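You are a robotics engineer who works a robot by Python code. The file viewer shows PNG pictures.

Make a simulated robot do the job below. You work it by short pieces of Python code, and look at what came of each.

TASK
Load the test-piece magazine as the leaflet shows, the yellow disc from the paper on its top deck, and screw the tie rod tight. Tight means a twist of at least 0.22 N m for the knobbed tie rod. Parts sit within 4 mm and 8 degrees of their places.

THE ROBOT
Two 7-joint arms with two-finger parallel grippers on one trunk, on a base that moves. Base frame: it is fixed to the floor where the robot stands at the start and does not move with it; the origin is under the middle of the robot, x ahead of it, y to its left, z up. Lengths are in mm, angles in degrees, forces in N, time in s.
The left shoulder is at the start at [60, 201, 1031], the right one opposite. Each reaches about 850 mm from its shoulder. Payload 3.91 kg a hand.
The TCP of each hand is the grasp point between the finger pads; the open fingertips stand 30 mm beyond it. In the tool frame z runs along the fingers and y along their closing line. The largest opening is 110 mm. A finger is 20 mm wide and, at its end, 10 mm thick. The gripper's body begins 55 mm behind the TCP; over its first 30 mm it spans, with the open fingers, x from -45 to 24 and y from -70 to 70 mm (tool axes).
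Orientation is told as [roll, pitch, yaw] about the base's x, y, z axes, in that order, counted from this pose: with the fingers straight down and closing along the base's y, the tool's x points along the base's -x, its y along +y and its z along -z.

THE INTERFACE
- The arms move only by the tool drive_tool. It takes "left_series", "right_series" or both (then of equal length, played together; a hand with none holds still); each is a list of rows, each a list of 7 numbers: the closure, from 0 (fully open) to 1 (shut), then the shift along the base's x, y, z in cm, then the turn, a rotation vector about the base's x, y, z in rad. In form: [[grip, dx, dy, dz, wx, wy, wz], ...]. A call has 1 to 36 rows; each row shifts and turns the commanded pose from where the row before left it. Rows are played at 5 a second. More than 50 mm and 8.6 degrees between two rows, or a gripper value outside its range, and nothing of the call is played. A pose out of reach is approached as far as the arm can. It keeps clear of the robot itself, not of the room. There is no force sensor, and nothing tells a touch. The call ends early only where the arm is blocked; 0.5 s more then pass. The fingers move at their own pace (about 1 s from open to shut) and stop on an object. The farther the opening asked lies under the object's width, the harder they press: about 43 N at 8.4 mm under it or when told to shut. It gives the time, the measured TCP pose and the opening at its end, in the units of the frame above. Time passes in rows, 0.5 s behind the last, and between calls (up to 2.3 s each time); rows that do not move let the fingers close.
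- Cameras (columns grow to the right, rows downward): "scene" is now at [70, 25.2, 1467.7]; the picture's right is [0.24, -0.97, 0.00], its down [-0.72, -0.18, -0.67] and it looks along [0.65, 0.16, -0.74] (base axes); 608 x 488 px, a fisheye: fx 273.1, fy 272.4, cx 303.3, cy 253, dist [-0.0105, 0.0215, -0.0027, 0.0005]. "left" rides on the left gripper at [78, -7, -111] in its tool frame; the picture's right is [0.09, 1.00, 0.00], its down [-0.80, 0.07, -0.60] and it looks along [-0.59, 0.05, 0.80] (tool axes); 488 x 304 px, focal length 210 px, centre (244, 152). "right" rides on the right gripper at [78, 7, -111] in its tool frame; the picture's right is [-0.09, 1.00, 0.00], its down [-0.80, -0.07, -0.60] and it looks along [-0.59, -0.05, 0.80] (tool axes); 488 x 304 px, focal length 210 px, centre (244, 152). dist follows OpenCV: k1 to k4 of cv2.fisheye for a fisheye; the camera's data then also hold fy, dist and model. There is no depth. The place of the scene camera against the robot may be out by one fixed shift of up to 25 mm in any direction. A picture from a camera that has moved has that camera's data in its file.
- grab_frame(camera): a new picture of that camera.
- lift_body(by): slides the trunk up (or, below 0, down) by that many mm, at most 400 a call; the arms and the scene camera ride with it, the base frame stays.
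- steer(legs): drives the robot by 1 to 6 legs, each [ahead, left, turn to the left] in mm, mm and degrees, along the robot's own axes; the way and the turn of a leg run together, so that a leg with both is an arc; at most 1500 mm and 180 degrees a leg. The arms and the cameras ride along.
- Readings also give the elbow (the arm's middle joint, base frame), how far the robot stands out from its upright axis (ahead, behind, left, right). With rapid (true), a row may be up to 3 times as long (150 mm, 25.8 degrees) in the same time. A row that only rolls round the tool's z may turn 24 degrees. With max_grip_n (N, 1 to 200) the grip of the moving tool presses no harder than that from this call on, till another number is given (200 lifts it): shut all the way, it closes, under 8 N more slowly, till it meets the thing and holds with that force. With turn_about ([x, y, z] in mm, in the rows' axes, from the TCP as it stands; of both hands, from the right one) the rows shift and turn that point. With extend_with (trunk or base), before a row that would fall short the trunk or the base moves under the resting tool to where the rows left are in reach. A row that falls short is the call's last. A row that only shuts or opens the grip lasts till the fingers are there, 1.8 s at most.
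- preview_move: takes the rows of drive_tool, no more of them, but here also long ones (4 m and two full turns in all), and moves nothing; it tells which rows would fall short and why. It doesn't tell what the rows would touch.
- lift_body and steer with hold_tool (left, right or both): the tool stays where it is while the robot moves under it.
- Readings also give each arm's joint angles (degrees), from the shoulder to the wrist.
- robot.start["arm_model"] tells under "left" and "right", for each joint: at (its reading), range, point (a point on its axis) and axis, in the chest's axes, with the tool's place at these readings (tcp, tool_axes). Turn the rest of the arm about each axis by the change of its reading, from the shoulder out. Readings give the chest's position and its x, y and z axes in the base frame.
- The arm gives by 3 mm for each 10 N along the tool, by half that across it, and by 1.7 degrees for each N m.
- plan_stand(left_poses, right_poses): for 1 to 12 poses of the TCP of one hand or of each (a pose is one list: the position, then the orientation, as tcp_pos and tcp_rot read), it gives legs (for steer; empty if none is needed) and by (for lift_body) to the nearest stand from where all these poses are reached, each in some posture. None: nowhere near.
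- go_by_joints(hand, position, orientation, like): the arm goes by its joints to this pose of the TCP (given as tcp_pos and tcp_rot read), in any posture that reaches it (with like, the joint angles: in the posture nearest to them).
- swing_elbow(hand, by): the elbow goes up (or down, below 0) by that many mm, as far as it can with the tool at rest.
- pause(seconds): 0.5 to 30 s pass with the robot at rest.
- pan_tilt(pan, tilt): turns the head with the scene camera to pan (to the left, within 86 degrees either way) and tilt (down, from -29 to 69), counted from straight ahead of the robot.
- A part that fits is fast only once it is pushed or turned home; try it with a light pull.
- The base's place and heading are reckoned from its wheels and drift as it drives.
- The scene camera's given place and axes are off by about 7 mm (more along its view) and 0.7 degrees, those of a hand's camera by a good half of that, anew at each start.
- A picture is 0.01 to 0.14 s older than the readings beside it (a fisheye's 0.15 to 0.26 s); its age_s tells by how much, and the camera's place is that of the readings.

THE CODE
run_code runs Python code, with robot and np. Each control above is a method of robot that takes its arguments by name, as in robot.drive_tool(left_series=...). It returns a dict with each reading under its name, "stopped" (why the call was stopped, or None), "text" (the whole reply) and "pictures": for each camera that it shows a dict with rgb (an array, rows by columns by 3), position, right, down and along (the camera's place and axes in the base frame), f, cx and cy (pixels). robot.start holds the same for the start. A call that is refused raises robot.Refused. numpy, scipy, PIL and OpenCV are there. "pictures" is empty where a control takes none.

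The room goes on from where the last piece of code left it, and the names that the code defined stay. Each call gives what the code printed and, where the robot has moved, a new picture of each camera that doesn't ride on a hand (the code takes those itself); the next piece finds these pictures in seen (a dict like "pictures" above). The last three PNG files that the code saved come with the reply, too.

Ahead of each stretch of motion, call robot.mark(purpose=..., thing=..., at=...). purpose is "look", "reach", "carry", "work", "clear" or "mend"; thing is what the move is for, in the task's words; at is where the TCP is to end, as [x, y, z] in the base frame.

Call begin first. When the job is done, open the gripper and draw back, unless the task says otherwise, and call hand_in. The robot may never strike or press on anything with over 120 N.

Request:
begin()

```text
The code runs in /workdir/runs/start0.
time: 0.0
left_tcp_pos: [325.5, 480.5, 1080.1]
left_tcp_rot: [0.0, 0.2, 0.1]
left_finger_gap: 110.1
left_joint angles: [35.1, 0.8, 1.7, 89.6, -17.0, 78.7, -31.7]
left_elbow: [66.4, 321.2, 1348.0]
right_tcp_pos: [409.9, -175.5, 1072.9]
right_tcp_rot: [0.1, 0.0, 0.0]
right_finger_gap: 110.0
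right_joint angles: [-11.8, 12.2, 6.6, 97.7, -20.9, 77.5, 24.2]
right_elbow: [130.5, -303.0, 1343.3]
trunk travel left (down, up): [-475.0, 115.0]
robot x, y, heading: [4.7, -1.1, 0.3]
stands out: [459.0, 287.0, 551.0, 371.0]
chest position: [1.2, 0.5, 1030.2]
chest axes: [[1.0, 0.0, -0.0012], [0.0, 1.0, -0.0005], [0.0012, 0.0005, 1.0]]
head pan, tilt: [14.0, 47.8]
at 0 s; pictures: scene
```

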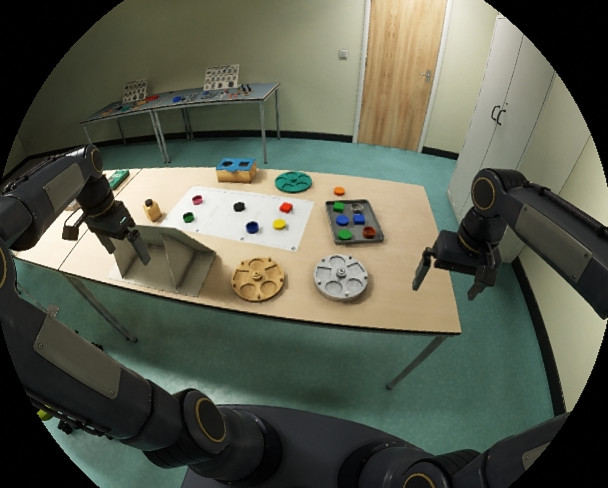

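```python
import numpy as np, cv2
from PIL import Image
print(robot.start.keys())
print({k:v for k,v in robot.start.items() if k not in('pictures',)})
p=robot.start['pictures']['scene']
print({k:v for k,v in p.items() if k!='rgb'})
def save(im,name,box=None,s=1):
    im=Image.fromarray(im)
    if box: im=im.crop(box)
    if s!=1: im=im.resize((int(im.width*s),int(im.height*s)),Image.LANCZOS)
    im.save(name)
save(p['rgb'],'a.png',(60,130,460,340),4)
L=robot.grab_frame(camera='left'); R=robot.grab_frame(camera='right')
print(L.keys())
save(L['pictures']['left']['rgb'],'l.png',None,3)
save(R['pictures']['right']['rgb'],'r.png',None,3)
```

```text
dict_keys(['stopped', 'text', 'time', 'left_tcp_pos', 'left_tcp_rot', 'left_finger_gap', 'left_joint angles', 'left_elbow', 'right_tcp_pos', 'right_tcp_rot', 'right_finger_gap', 'right_joint angles', 'right_elbow', 'trunk travel left (down, up)', 'robot x, y, heading', 'stands out', 'chest position', 'chest axes', 'head pan, tilt', 'pictures', 'arm_model'])
{'stopped': None, 'text': 'time: 0.0\nleft_tcp_pos: [325.5, 480.5, 1080.1]\nleft_tcp_rot: [0.0, 0.2, 0.1]\nleft_finger_gap: 110.1\nleft_joint angles: [35.1, 0.8, 1.7, 89.6, -17.0, 78.7, -31.7]\nleft_elbow: [66.4, 321.2, 1348.0]\nright_tcp_pos: [409.9, -175.5, 1072.9]\nright_tcp_rot: [0.1, 0.0, 0.0]\nright_finger_gap: 110.0\nright_joint angles: [-11.8, 12.2, 6.6, 97.7, -20.9, 77.5, 24.2]\nright_elbow: [130.5, -303.0, 1343.3]\ntrunk travel left (down, up): [-475.0, 115.0]\nrobot x, y, heading: [4.7, -1.1, 0.3]\nstands out: [459.0, 287.0, 551.0, 371.0]\nchest position: [1.2, 0.5, 1030.2]\nchest axes: [[1.0, 0.0, -0.0012], [0.0, 1.0, -0.0005], [0.0012, 0.0005, 1.0]]\nhead pan, tilt: [14.0, 47.8]', 'time': 0.0, 'left_tcp_pos': [325.5, 480.5, 1080.1], 'left_tcp_rot': [0.0, 0.2, 0.1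], 'left_finger_gap': 110.1, 'left_joint angles': [35.1, 0.8, 1.7, 89.6, -17.0, 78.7, -31.7], 'left_elbow': [66.4, 321.2, 1348.0], 'right_tcp_pos': [409.9, -175.5, 1072.9], 'right_tcp_rot': [0.1, 0.0, 0.0], 'right_finger_gap': 110.0, 'right_joint angles': [-11.8, 12.2, 6.6, 97.7, -20.9, 77.5, 24.2], 'right_elbow': [130.5, -303.0, 1343.3], 'trunk travel left (down, up)': [-475.0, 115.0], 'robot x, y, heading': [4.7, -1.1, 0.3], 'stands out': [459.0, 287.0, 551.0, 371.0], 'chest position': [1.2, 0.5, 1030.2], 'chest axes': [[1.0, 0.0, -0.0012], [0.0, 1.0, -0.0005], [0.0012, 0.0005, 1.0]], 'head pan, tilt': [14.0, 47.8], 'arm_model': {'left': {'at': [35.09, 0.85, 1.67, 89.6, -16.98, 78.68, -31.66], 'range': [[-129.0, 129.0], [-84.0, 118.0], [-147.0, 147.0], [2.0, 152.0], [-164.0, 164.0], [-115.0, 115.0], [-172.0, 172.0]], 'point': [[58.9, 145.8, -150.8], [58.7, 200.9, 0.4], [59.9, 236.4, 95.4], [62.4, 319.3, 317.0], [145.8, 370.7, 297.5], [322.9, 479.9, 256.2], [323.0, 479.9, 186.2]], 'axis': [[-0.0011, 0.3424, 0.9396], [-0.5746, 0.7688, -0.2809], [-0.0109, -0.3503, -0.9366], [-0.5504, 0.7841, -0.2869], [-0.8349, -0.5148, 0.1948], [-0.5249, 0.8512, -0.0004], [-0.0015, -0.0005, 1.0]], 'slides': [False, False, False, False, False, False, False], 'tcp': [323.2, 480.0, 51.2], 'tool_axes': [[-1.0, 0.0, -0.0015], [0.0, 1.0, 0.0005], [0.0015, 0.0005, -1.0]]}, 'right': {'at': [-11.81, 12.22, 6.57, 97.72, -20.9, 77.54, 24.2], 'range': [[-129.0, 129.0], [-84.0, 118.0], [-147.0, 147.0], [2.0, 152.0], [-164.0, 164.0], [-115.0, 115.0], [-172.0, 172.0]], 'point': [[58.9, -146.7, -151.0], [58.7, -201.9, 0.2], [79.6, -231.8, 94.8], [128.4, -301.6, 315.6], [217.3, -261.7, 294.2], [406.4, -176.7, 248.7], [406.5, -176.7, 178.7]], 'axis': [[0.0011, 0.3434, -0.9392], [-0.2051, 0.9193, 0.3359],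 [0.206, -0.2949, 0.9331], [-0.3132, 0.8835, 0.3484], [0.891, 0.4003, -0.2142], [-0.4099, 0.9122, -0.0001], [0.0015, 0.0005, -1.0]], 'slides': [False, False, False, False, False, False, False], 'tcp': [406.7, -176.6, 43.7], 'tool_axes': [[-1.0, 0.0, -0.0015], [0.0, 1.0, 0.0005], [0.0015, 0.0005, -1.0]]}}}
{'position': array([  70. ,   25.2, 1467.7]), 'right': array([ 2.421e-01, -9.702e-01,  2.000e-04]), 'down': array([-0.72  , -0.1798, -0.6703]), 'along': array([ 0.6504,  0.1622, -0.7421]), 'f': 273.1, 'cx': 303.3, 'cy': 253.0, 'fy': 272.4, 'dist': array([-0.0105,  0.0215, -0.0027,  0.0005]), 'model': 'fisheye', 'age_s': 0.241}
dict_keys(['stopped', 'text', 'taken', 'pictures'])
at 0 s; pictures: a.png, l.png, r.png
```

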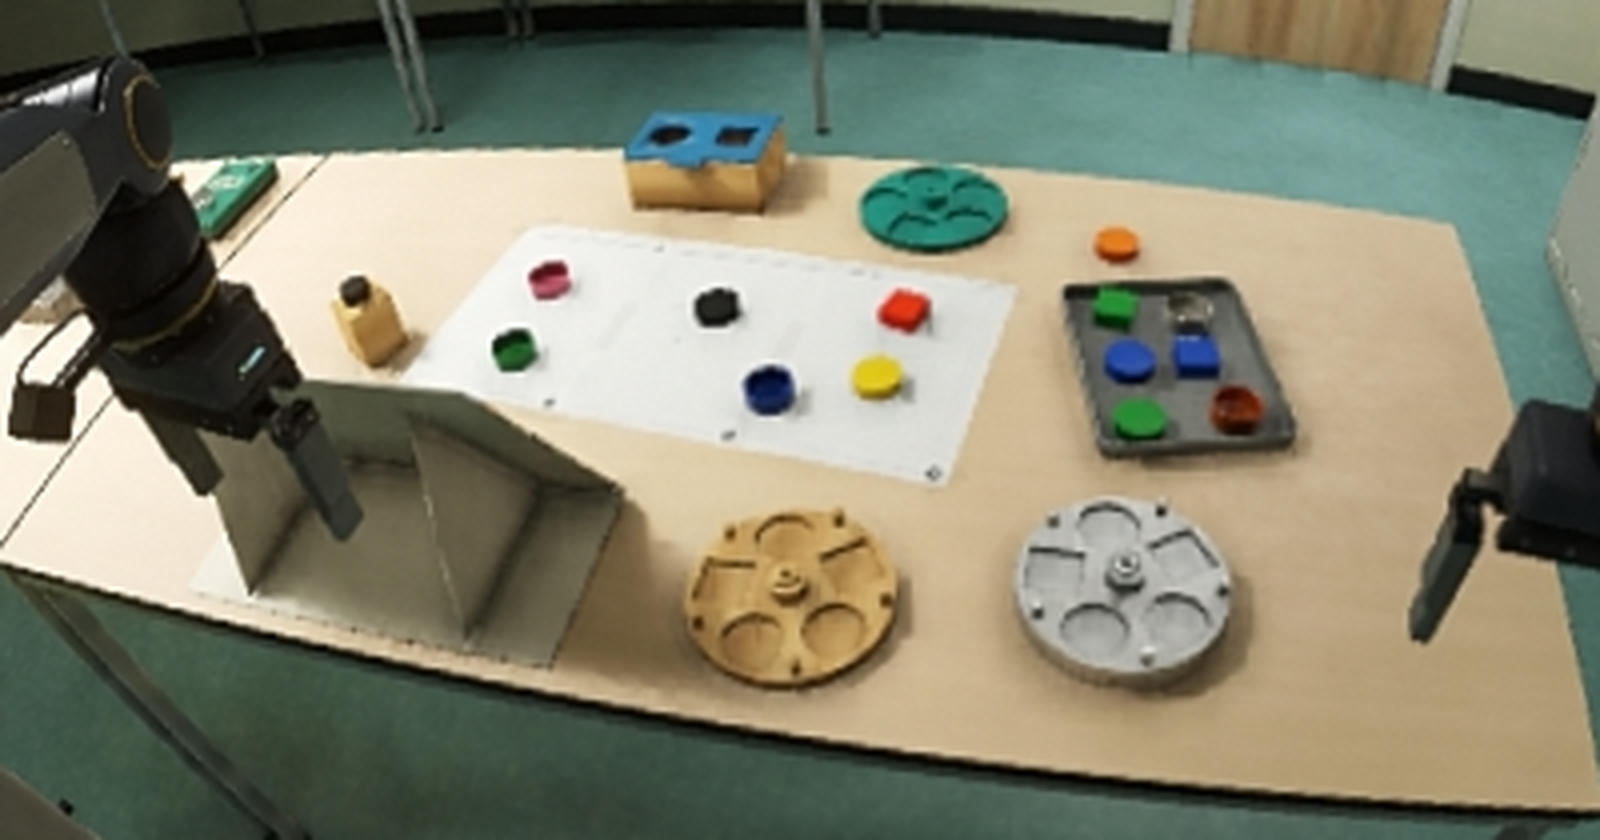

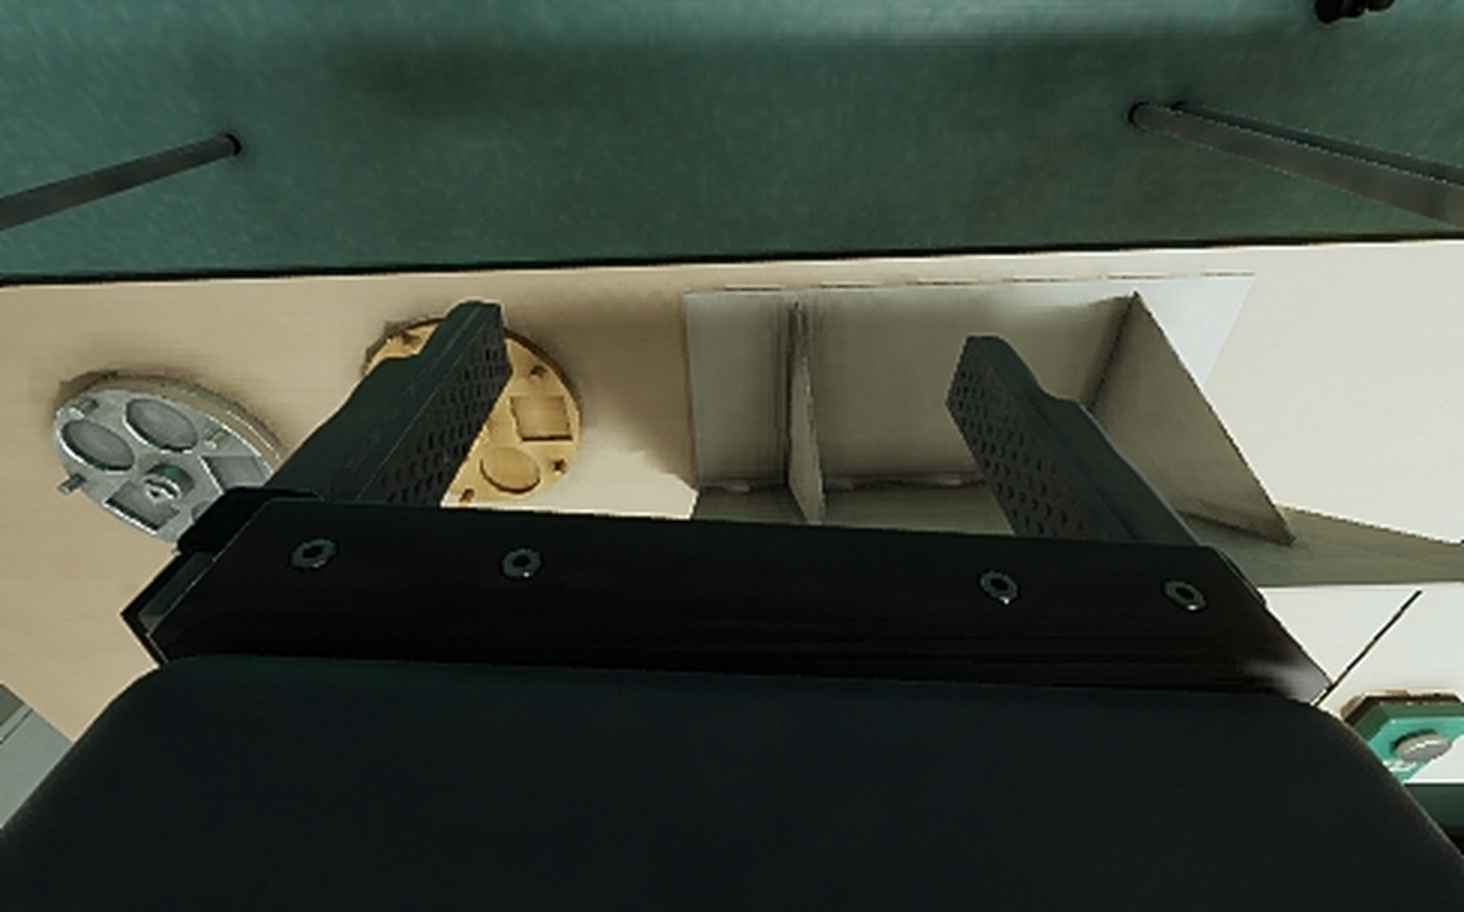

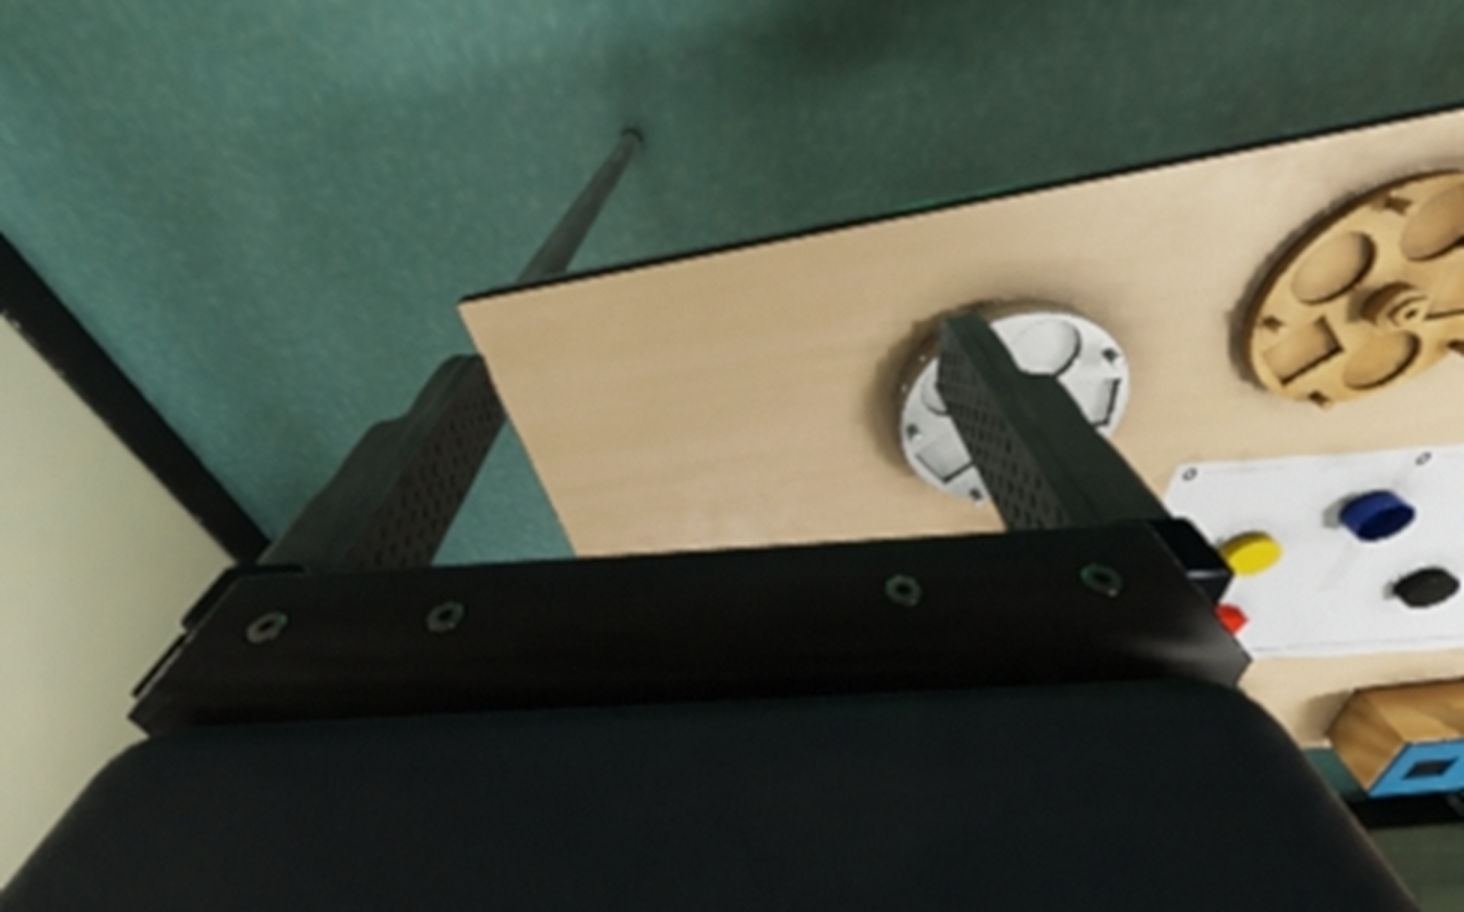

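```python
from scipy.spatial.transform import Rotation as Rot
def ray(p,u,v):
    if p.get('model')=='fisheye':
        K=np.array([[p['f'],0,p['cx']],[0,p['fy'],p['cy']],[0,0,1.]])
        xy=cv2.fisheye.undistortPoints(np.array([[[u,v]]],float),K,np.array(p['dist'],float))[0,0]
    else:
        xy=[(u-p['cx'])/p['f'],(v-p['cy'])/p['f']]
    d=xy[0]*np.array(p['right'])+xy[1]*np.array(p['down'])+np.array(p['along'])
    return np.array(p['position'],float),d/np.linalg.norm(d)
def onz(p,u,v,z):
    o,d=ray(p,u,v); return o+d*(z-o[2])/d[2]
def proj(p,X):
    X=np.atleast_2d(np.array(X,float))-p['position']
    c=np.stack([X@p['right'],X@p['down'],X@p['along']],1)
    if p.get('model')=='fisheye':
        r=np.hypot(c[:,0],c[:,1]); th=np.arctan2(r,c[:,2]); k=p['dist']
        td=th*(1+k[0]*th**2+k[1]*th**4+k[2]*th**6+k[3]*th**8)
        return np.stack([p['cx']+p['f']*td*c[:,0]/np.maximum(r,1e-9),p['cy']+p['fy']*td*c[:,1]/np.maximum(r,1e-9)],1)
    return np.stack([p['cx']+p['f']*c[:,0]/c[:,2],p['cy']+p['f']*c[:,1]/c[:,2]],1)
def tri(rays):
    A=np.zeros((3,3));b=np.zeros(3)
    for o,d in rays:
        M=np.eye(3)-np.outer(d,d);A+=M;b+=M@o
    X=np.linalg.solve(A,b)
    return X,[round(float(np.linalg.norm(np.cross(X-o,d))),1) for o,d in rays]
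def ortho(p,z,x0,x1,y0,y1,s=2):
    # picture up = +x, picture right = -y
    xs=np.arange(x1,x0,-1/s); ys=np.arange(y1,y0,-1/s)
    X,Y=np.meshgrid(xs,ys,indexing='ij')
    P=np.stack([X.ravel(),Y.ravel(),np.full(X.size,z)],1)
    uv=proj(p,P).reshape(X.shape+(2,)).astype(np.float32)
    return cv2.remap(p['rgb'],uv[...,0],uv[...,1],cv2.INTER_CUBIC)
S0=robot.start['pictures']['scene']; L0=L['pictures']['left']; R0=R['pictures']['right']
def sc(u,v): return (60+(u+.5)/4-.5,130+(v+.5)/4-.5)
def h3(u,v): return ((u+.5)/3-.5,(v+.5)/3-.5)
print('corner',tri([ray(S0,461,333),ray(R0,*h3(460,303))]))
print('paper mark',tri([ray(S0,*sc(934,472)),ray(R0,*h3(1189,473))]))
print('paper mark',tri([ray(S0,*sc(728,434)),ray(R0,*h3(1424,458))]))
print('yellow',tri([ray(S0,*sc(876,372)),ray(R0,*h3(1255,553))]))
print('stand corner',tri([ray(S0,*sc(552,663)),ray(L0,*h3(686,293))]))
print('stand corner',tri([ray(S0,*sc(190,584)),ray(L0,*h3(1255,275))]))
print('grey hub',tri([ray(S0,*sc(1125,563)),ray(L0,*h3(158,490))]))
print('tan hub',tri([ray(S0,*sc(787,576)),ray(R0,*h3(1410,313))]))
print(L0['position'],R0['position'])
```

```text
corner (array([ 503.7883965 , -397.1713084 ,  723.93474707]), [1.9, 1.9])
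paper mark (array([741.60319313, 233.04092435, 712.12134841]), [6.0, 6.0])
paper mark (array([742.29944929, 446.51265602, 712.13825669]), [6.0, 6.0])
yellow (array([844.26115353, 323.22671535, 728.13735759]), [8.4, 8.4])
stand corner (array([419.18822614, 457.40925973, 774.10760265]), [1.6, 1.6])
stand corner (array([341.03101333, 758.8178548 , 869.37396433]), [1.6, 1.6])
grey hub (array([614.70281429,  38.90005027, 795.82175444]), [0.8, 0.8])
tan hub (array([565.68869203, 310.34882464, 750.60267539]), [3.5, 3.5])
[ 248.   475.2 1192.2] [ 330.4 -168.7 1184.9]
at 0 s; pictures: none, as the robot has not moved
```

```python
def grid(im,x0,x1,y0,y1,s,step=100):
    im=im.copy()
    for x in range(int(np.ceil(x0/step))*step,int(x1),step):
        r=int((x1-x)*s); cv2.line(im,(0,r),(im.shape[1],r),(255,0,0),1); cv2.putText(im,str(x),(2,r-2),0,0.5,(255,0,0),1)
    for y in range(int(np.ceil(y0/step))*step,int(y1),step):
        c=int((y1-y)*s); cv2.line(im,(c,0),(c,im.shape[0]),(255,0,0),1); cv2.putText(im,str(y),(c+2,12),0,0.5,(255,0,0),1)
    return im
B=(300,1400,-500,1300)
for nm,p_ in (('a',S0),('l',L0),('r',R0)):
    save(grid(ortho(p_,735,*B,s=0.85),*B,0.85),nm+'.png')
```

```text
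at 0 s; pictures: a.png, l.png, r.png
```

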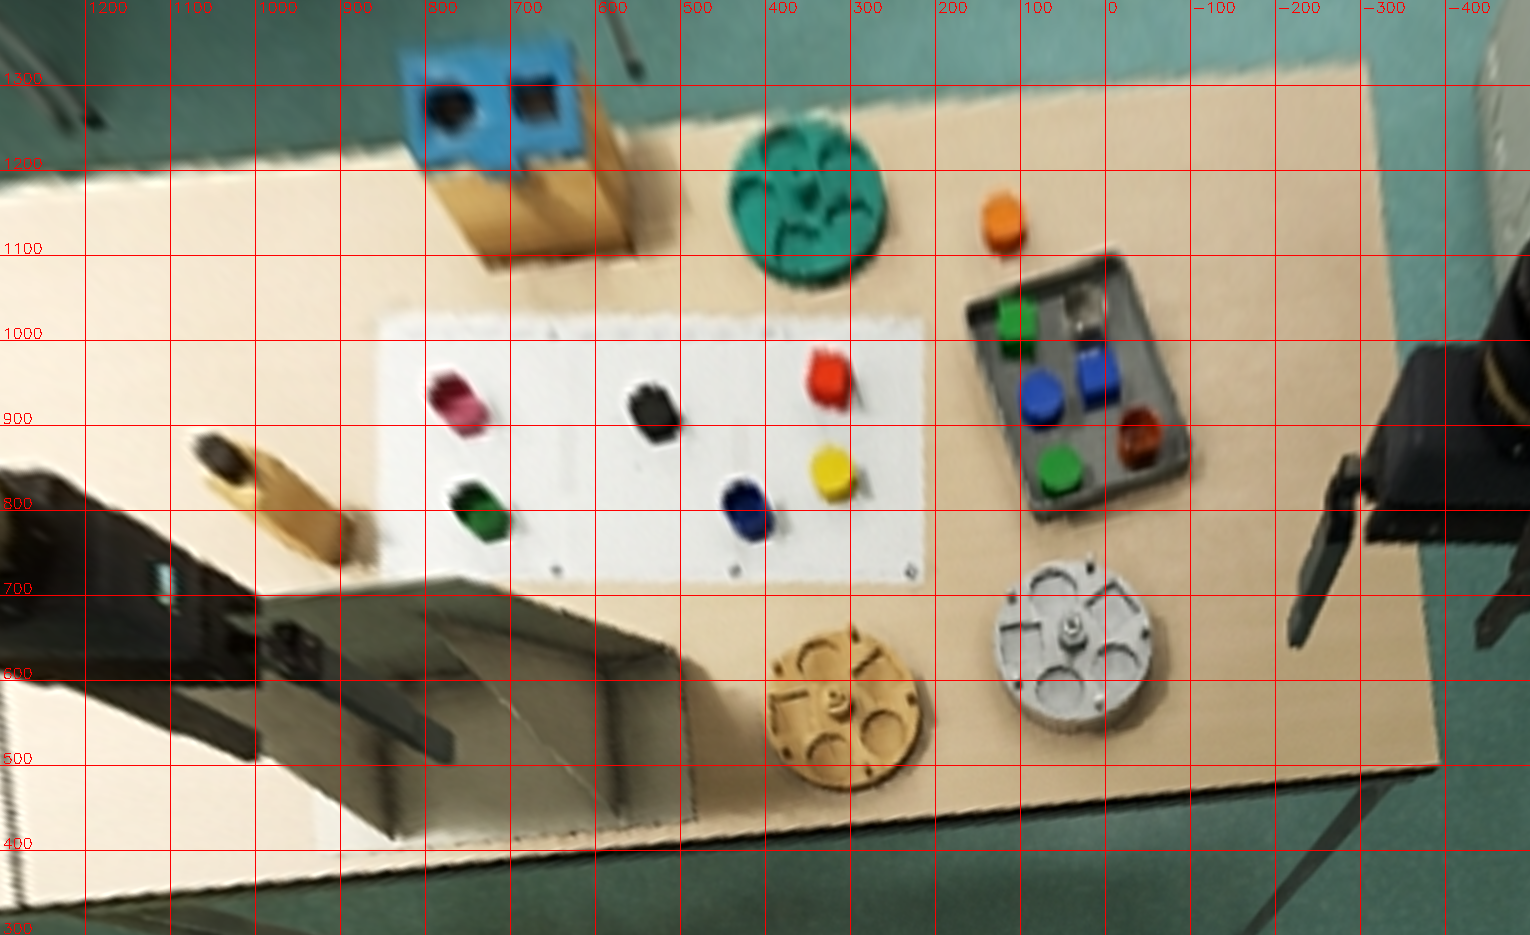

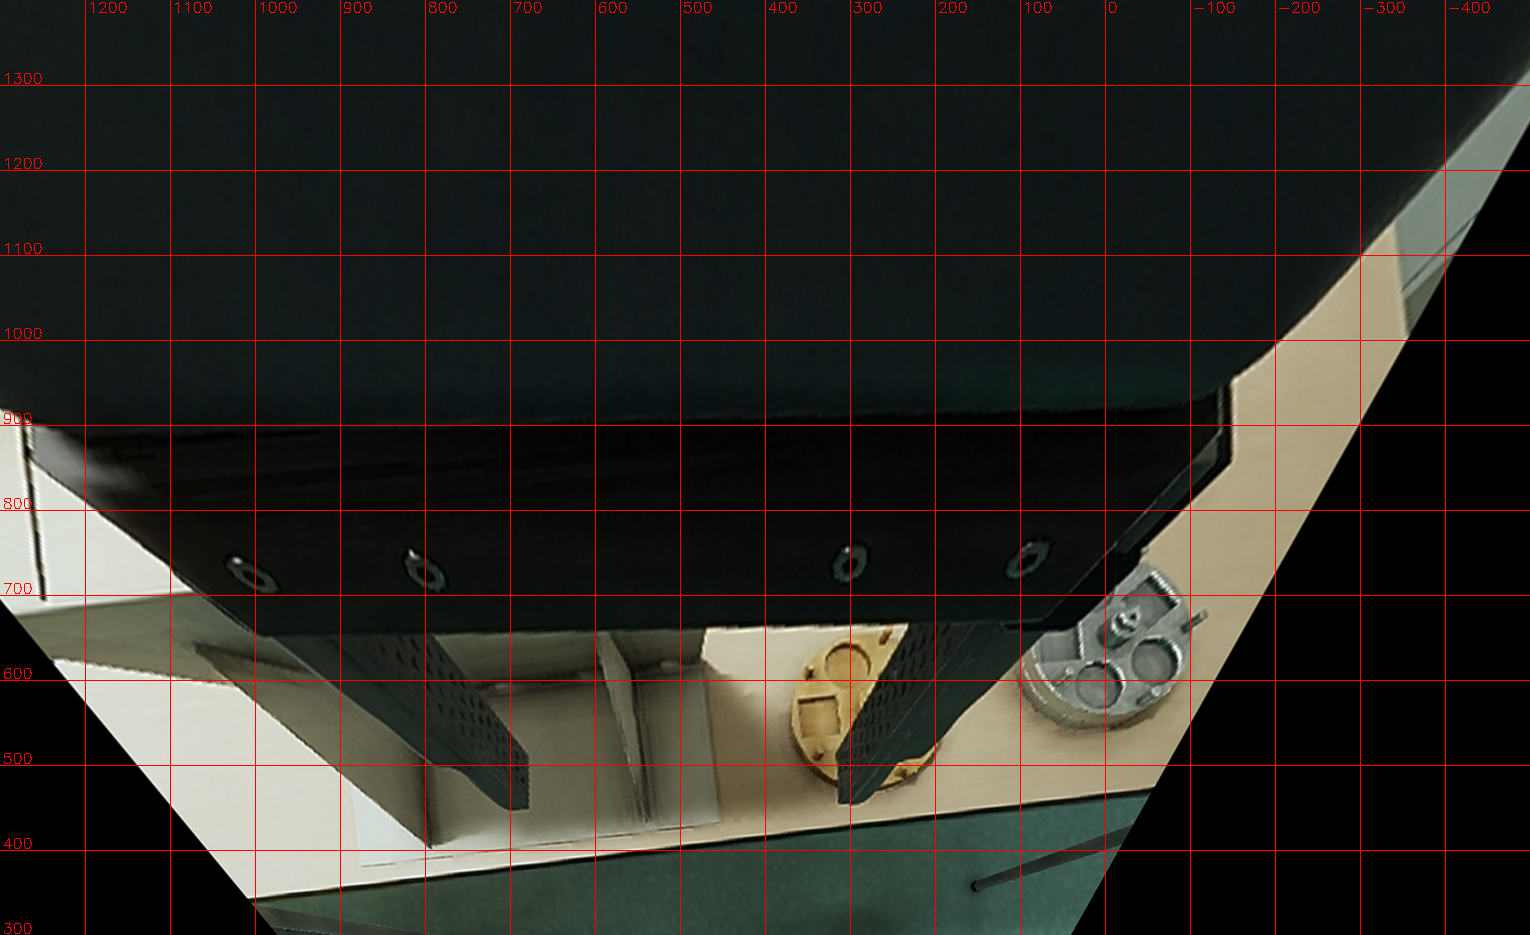

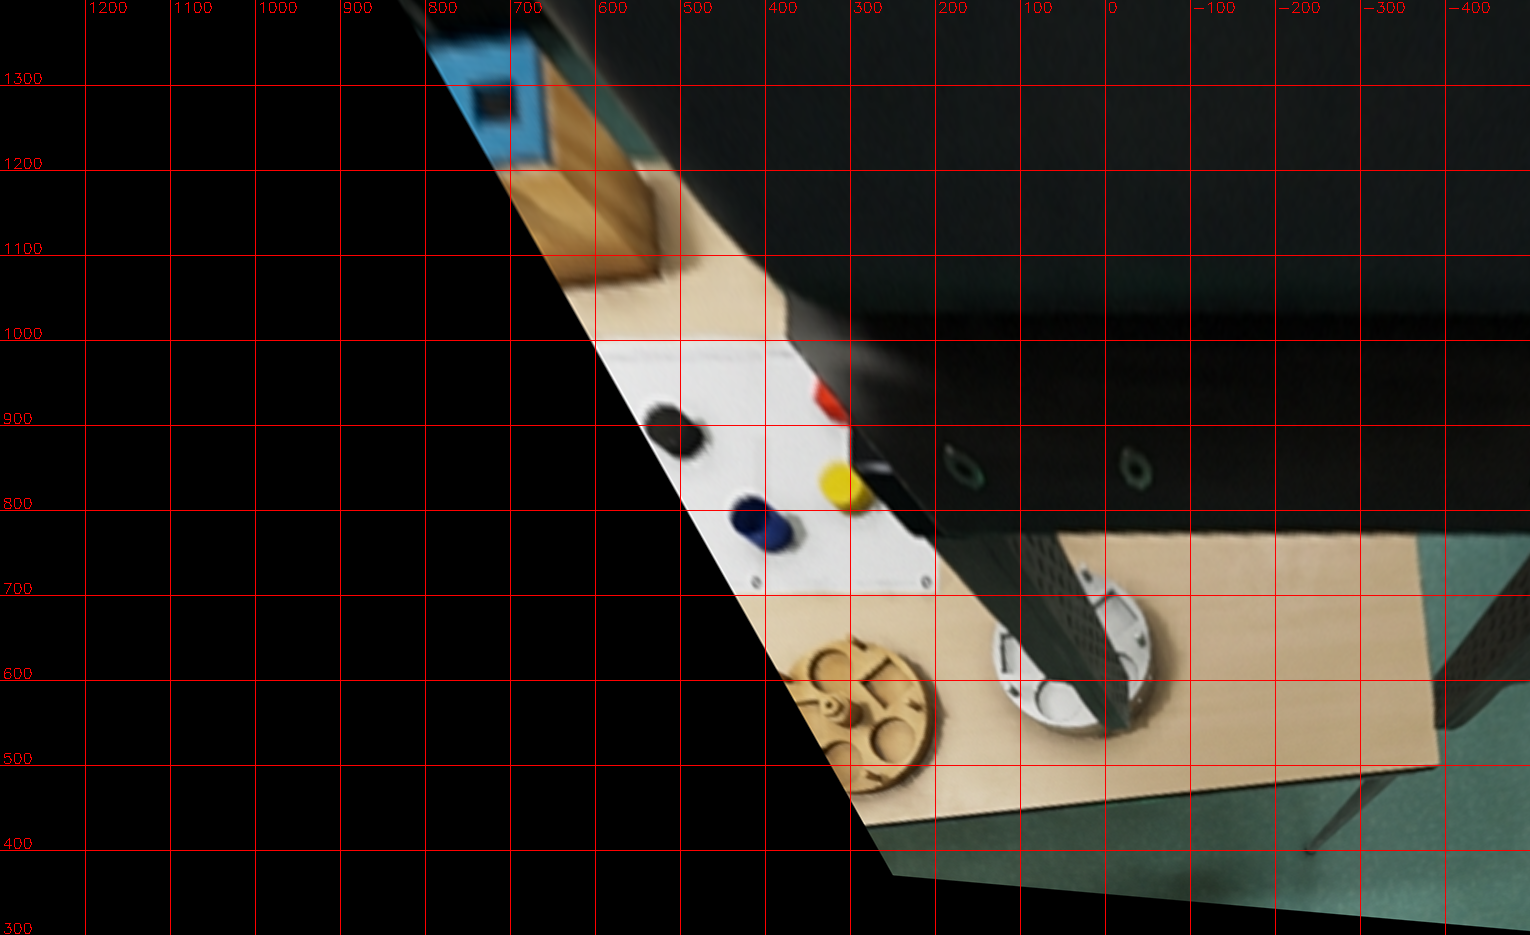

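```python
save(S0['rgb'],'a.png',(0,40,304,300),5)
save(S0['rgb'],'b.png',None,2.5)
B=(-500,3500,-2000,3000)
save(grid(ortho(S0,0,*B,s=0.3),*B,0.3,500),'c.png')
```

```text
at 0 s; pictures: a.png, b.png, c.png
```

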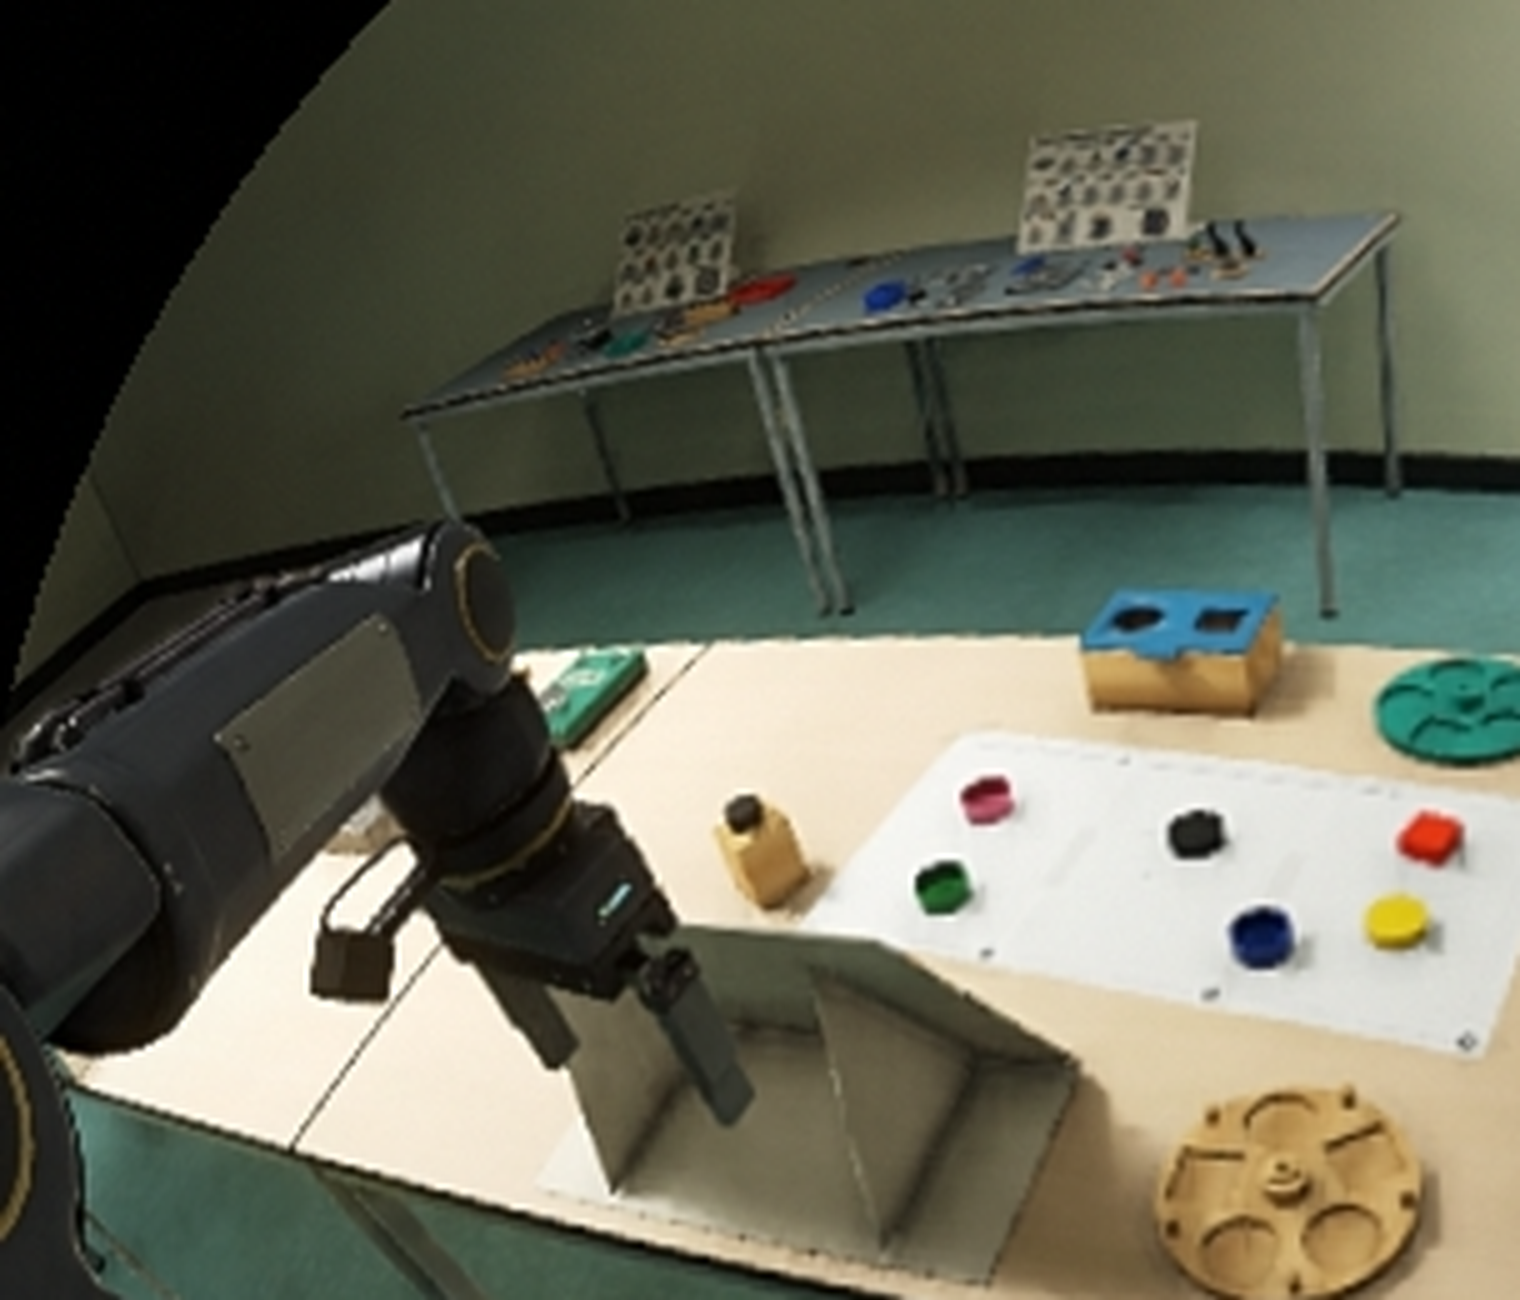

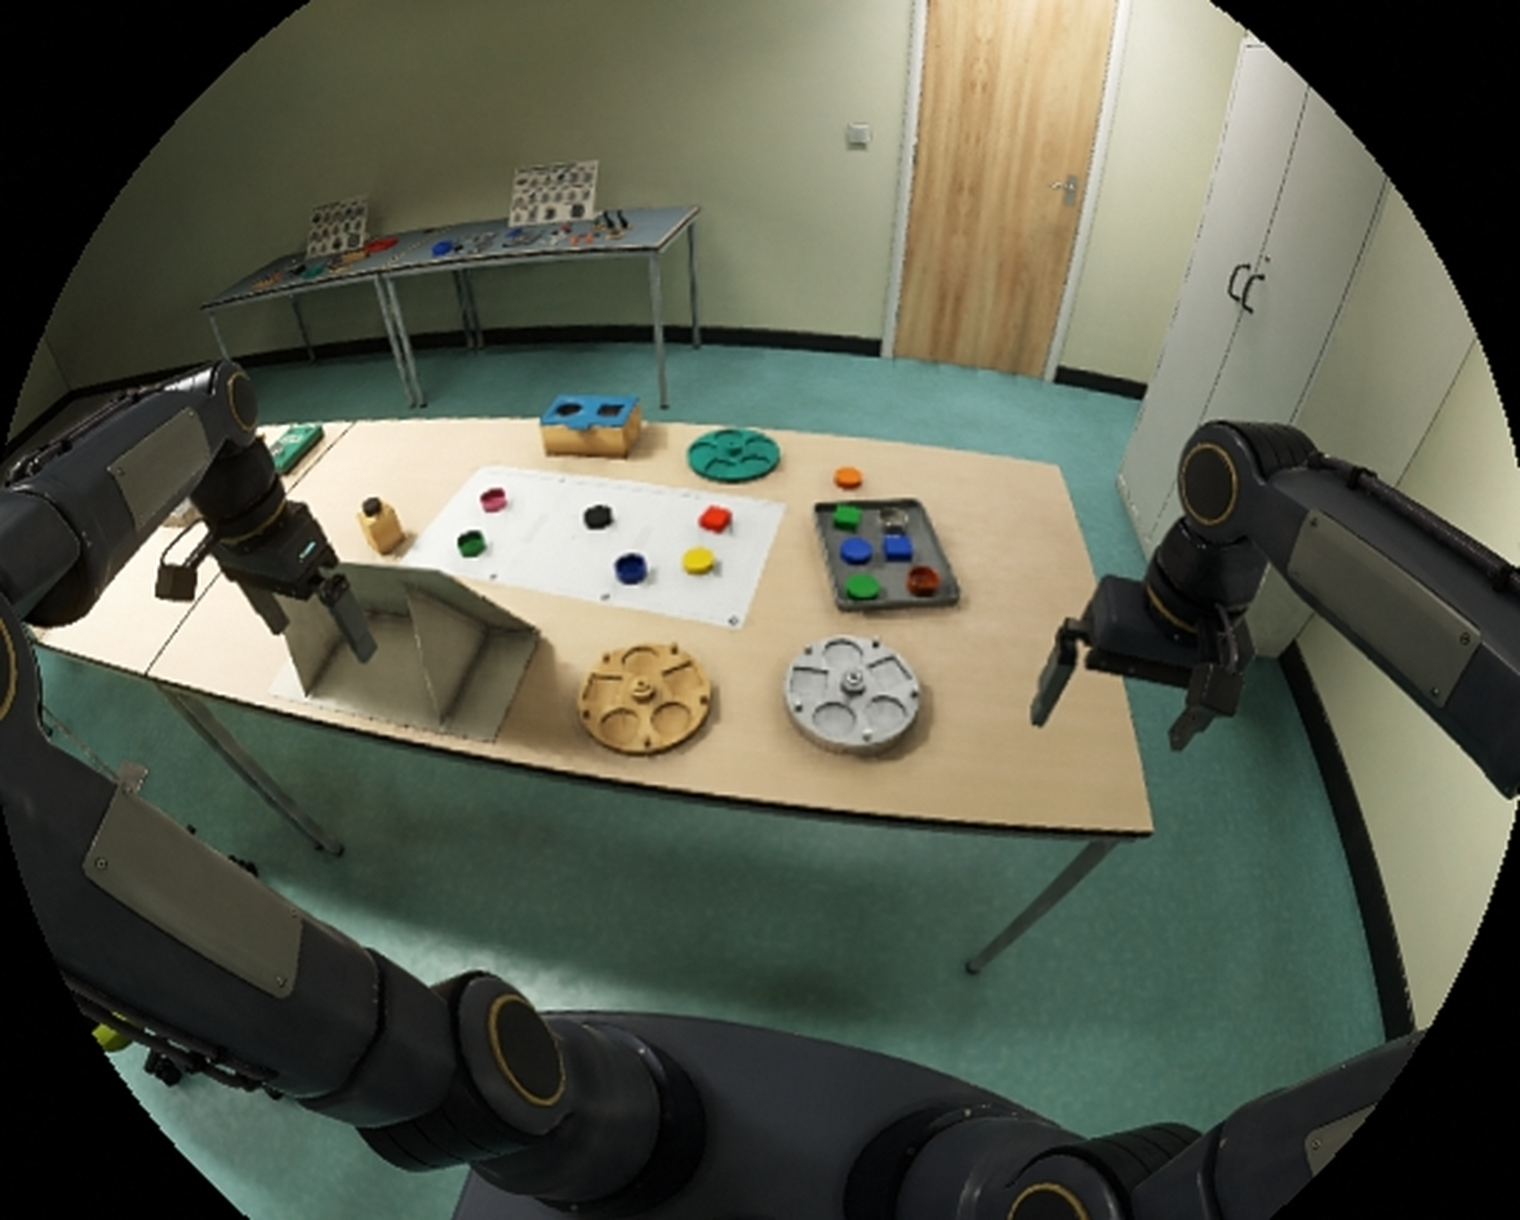

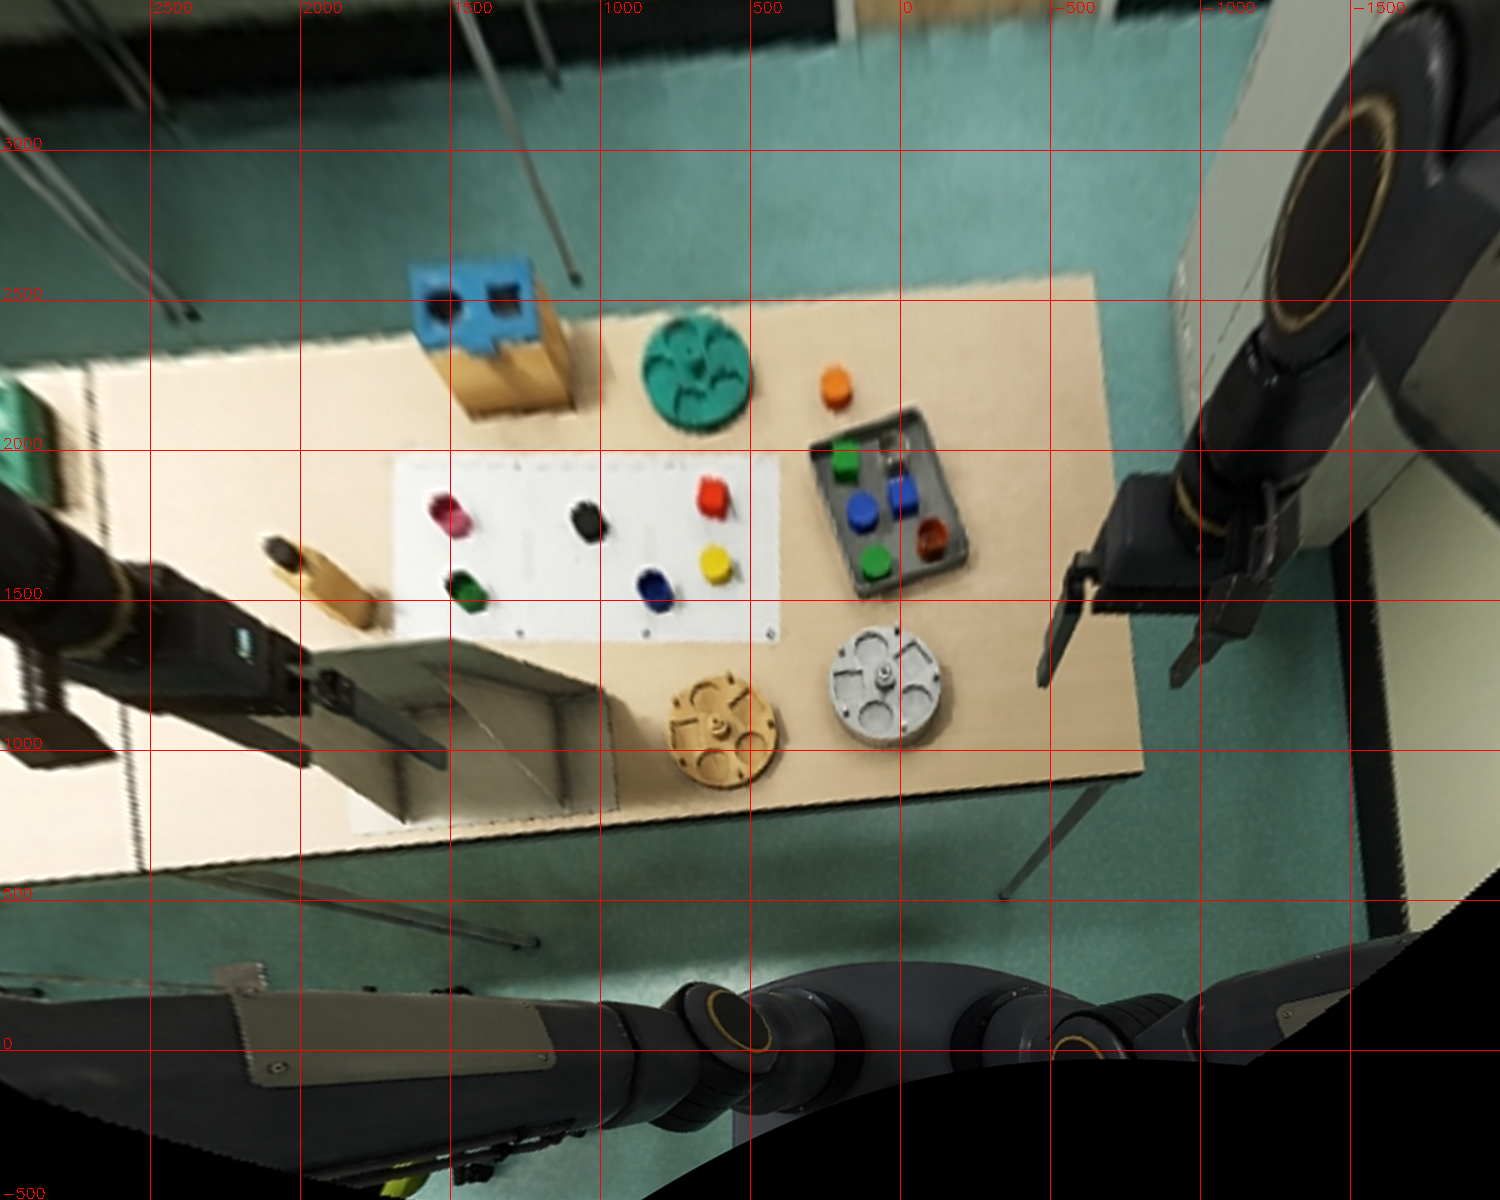

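```python
def ps(**k):
    try:
        r=robot.plan_stand(**k); print(k,'->',r['text'])
    except robot.Refused as e: print(k,'refused',e)
ps(left_poses=[[1150,350,790,0,0,0]])
ps(right_poses=[[1150,350,790,0,0,0]])
ps(left_poses=[[950,320,770,0,0,0]])
ps(left_poses=[[1020,100,770,0,0,0]])
ps(left_poses=[[780,930,860,0,0,0]])
ps(left_poses=[[1130,120,770,0,0,0]])
ps(left_poses=[[690,700,1060,0,25,180]])
ps(left_poses=[[690,700,1060,0,-25,180]])
```

```text
{'left_poses': [[1150, 350, 790, 0, 0, 0]]} -> legs: [[525.0, 150.0, 0.0]]
by: 100.0
{'right_poses': [[1150, 350, 790, 0, 0, 0]]} -> legs: [[375.0, 300.0, 0.0], [0.0, 0.0, 60.0]]
by: 100.0
{'left_poses': [[950, 320, 770, 0, 0, 0]]} -> legs: [[450.0, 0.0, 0.0]]
by: 100.0
{'left_poses': [[1020, 100, 770, 0, 0, 0]]} -> legs: [[525.0, 0.0, 0.0]]
by: 100.0
{'left_poses': [[780, 930, 860, 0, 0, 0]]} -> legs: [[225.0, 525.0, 0.0], [0.0, 0.0, -15.0]]
by: 0.0
{'left_poses': [[1130, 120, 770, 0, 0, 0]]} -> legs: [[825.0, -525.0, 0.0]]
by: 0.0
{'left_poses': [[690, 700, 1060, 0, 25, 180]]} -> legs: [[225.0, 150.0, 0.0]]
by: 0.0
{'left_poses': [[690, 700, 1060, 0, -25, 180]]} -> legs: [[375.0, 150.0, 0.0]]
by: 100.0
at 0 s; pictures: scene
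```

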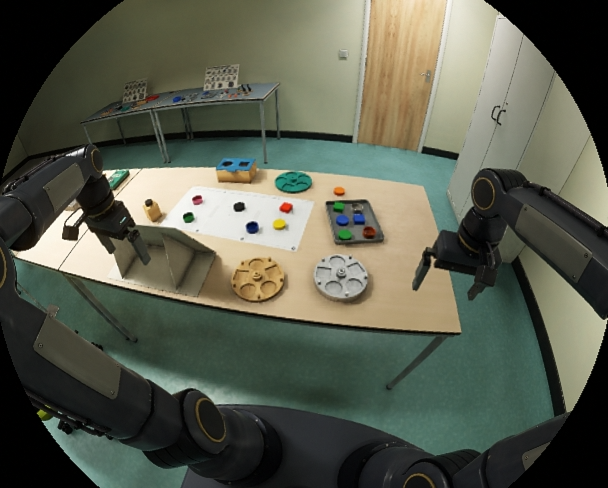

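```python
from scipy.optimize import least_squares
from scipy.spatial.transform import Slerp
from scipy.interpolate import PchipInterpolator
RB=np.diag([-1.,1,-1])
def rpy2R(r): return Rot.from_euler('xyz',r,degrees=True).as_matrix()@RB
def R2rpy(R): return Rot.from_matrix(R@RB).as_euler('xyz',degrees=True)
AM=robot.start['arm_model']
def fk(hand,q,pts=False):
    m=AM[hand]; T=np.eye(4); P=[]
    for i in range(7):
        a=np.array(m['axis'][i]);a/=np.linalg.norm(a);p=np.array(m['point'][i])
        P.append(T[:3,:3]@p+T[:3,3])
        Ri=Rot.from_rotvec(a*np.radians(q[i]-m['at'][i])).as_matrix()
        Ti=np.eye(4);Ti[:3,:3]=Ri;Ti[:3,3]=p-Ri@p
        T=T@Ti
    pos=T[:3,:3]@np.array(m['tcp'])+T[:3,3]; Rm=T[:3,:3]@np.array(m['tool_axes']).T
    return (pos,Rm,P) if pts else (pos,Rm)
def ik(hand,pos,Rm,base,q0=None):
    # base = x,y,heading,chest z
    Rb=Rot.from_euler('z',base[2],degrees=True).as_matrix()
    pl=Rb.T@(np.array(pos,float)-[base[0],base[1],base[3]]); Rl=Rb.T@Rm
    m=AM[hand]; rg=np.array(m['range']); q0=np.clip(np.array(q0 if q0 is not None else m['at'],float),rg[:,0]+.1,rg[:,1]-.1)
    def f(q):
        p,R_=fk(hand,q); return np.r_[p-pl,200*Rot.from_matrix(R_@Rl.T).as_rotvec(),0.01*(q-q0)]
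    s=least_squares(f,q0,bounds=(rg[:,0],rg[:,1]))
    return s.x.round(0),round(float(np.linalg.norm(s.fun[:6])),1)
CAMT={'left':(np.array([78,-7,-111.]),np.array([[0.09,1,0],[-.8,.07,-.6],[-.59,.05,.8]])),}
def tool_cam(p,pos,rot):
    Rm=rpy2R(rot); return Rm.T@(p['position']-np.array(pos)), np.array([Rm.T@p[k] for k in('right','down','along')])
CAMT['left']=tool_cam(L0,robot.start['left_tcp_pos'],robot.start['left_tcp_rot'])
CAMT['right']=tool_cam(R0,robot.start['right_tcp_pos'],robot.start['right_tcp_rot'])
print(CAMT,{k:v for k,v in L0.items() if k!='rgb'})
def simcam(hand,pos,Rm):
    c,A=CAMT[hand]; return dict(position=np.array(pos)+Rm@c,right=Rm@A[0],down=Rm@A[1],along=Rm@A[2],f=210.,cx=244.,cy=152.)
# stand corners
print('top right',tri([ray(S0,*sc(466,396)),ray(L0,*h3(1464,590))]))
ey=np.array([-.1,.995,0]); ex=np.array([.995,.1,0])
BR=np.array([630,490,740.]); TR=BR-ex*155+[0,0,268]
LEAF=np.array([TR,TR+ey*420,BR+ey*420,BR])
print(proj(S0,LEAF))
for pos,rot in [([660,650,1130],[0,-20,175]),([700,650,1100],[0,-25,175]),([720,660,1050],[0,-30,180]),([700,660,1000],[0,-25,180]),([720,660,1000],[0,-45,180])]:
    c=simcam('left',pos,rpy2R(rot)); print(pos,rot,c['position'].round(),proj(c,LEAF).round().tolist(),ik('left',pos,rpy2R(rot),[230,180,0,1130],[30,20,0,70,0,90,150]))
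```

```text
{'left': (array([  77.89996201,   -5.16472898, -111.82875969]), array([[ 8.75599363e-02,  9.96154341e-01,  6.05644905e-04],
       [-8.00049250e-01,  7.06001370e-02, -5.95896323e-01],
       [-5.93597978e-01,  5.15689544e-02,  8.03132849e-01]])), 'right': (array([  79.5       ,    6.99546642, -111.98796118]), array([[-0.0871    ,  0.99619674,  0.00273869],
       [-0.8018    , -0.06856404, -0.59362057],
       [-0.5912    , -0.05390456,  0.80470714]]))} {'position': array([ 248. ,  475.2, 1192.2]), 'right': array([-8.93e-02,  9.96e-01, -3.00e-04]), 'down': array([0.802 , 0.072 , 0.5931]), 'along': array([ 0.5907,  0.0526, -0.8052]), 'f': 210.4, 'cx': 244.0, 'cy': 152.0, 'age_s': 0.051}
top right (array([1.97380967e+01, 1.87812931e-01, 1.47554442e+03]), [32.6, 32.6])
[[177.54496658 228.93385037]
 [ 82.81259324 220.97593203]
 [133.70996063 242.84509076]
 [218.27594603 253.27046863]]
[660, 650, 1130] [0, -20, 175] [ 771.  645. 1208.] [[350.0, 152.0], [118.0, 159.0], [120.0, 3.0], [340.0, -22.0]] (array([ 19.,  30.,  -6.,  65., -25.,  96., 154.]), 0.0)
[700, 650, 1100] [0, -25, 175] [ 818.  645. 1168.] [[345.0, 167.0], [125.0, 170.0], [119.0, 13.0], [343.0, -10.0]] (array([ 17.,  41.,  -9.,  52., -24., 101., 153.]), 0.0)
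[720, 660, 1050] [0, -30, 180] [ 843.  665. 1108.] [[335.0, 188.0], [112.0, 180.0], [104.0, 7.0], [348.0, 8.0]] (array([ 19.,  53., -12.,  40., -21., 106., 155.]), 0.0)
[700, 660, 1000] [0, -25, 180] [ 818.  665. 1068.] [[346.0, 228.0], [93.0, 219.0], [94.0, 33.0], [353.0, 33.0]] (array([ 21.,  49., -11.,  56., -20.,  90., 158.]), 0.0)
[720, 660, 1000] [0, -45, 180] [ 854.  665. 1024.] [[335.0, 180.0], [114.0, 167.0], [71.0, -34.0], [381.0, -30.0]] (array([ 15.,  70., -45.,  27.,  -0., 115., 145.]), 7.4)
at 0 s; pictures: none, as the robot has not moved
```

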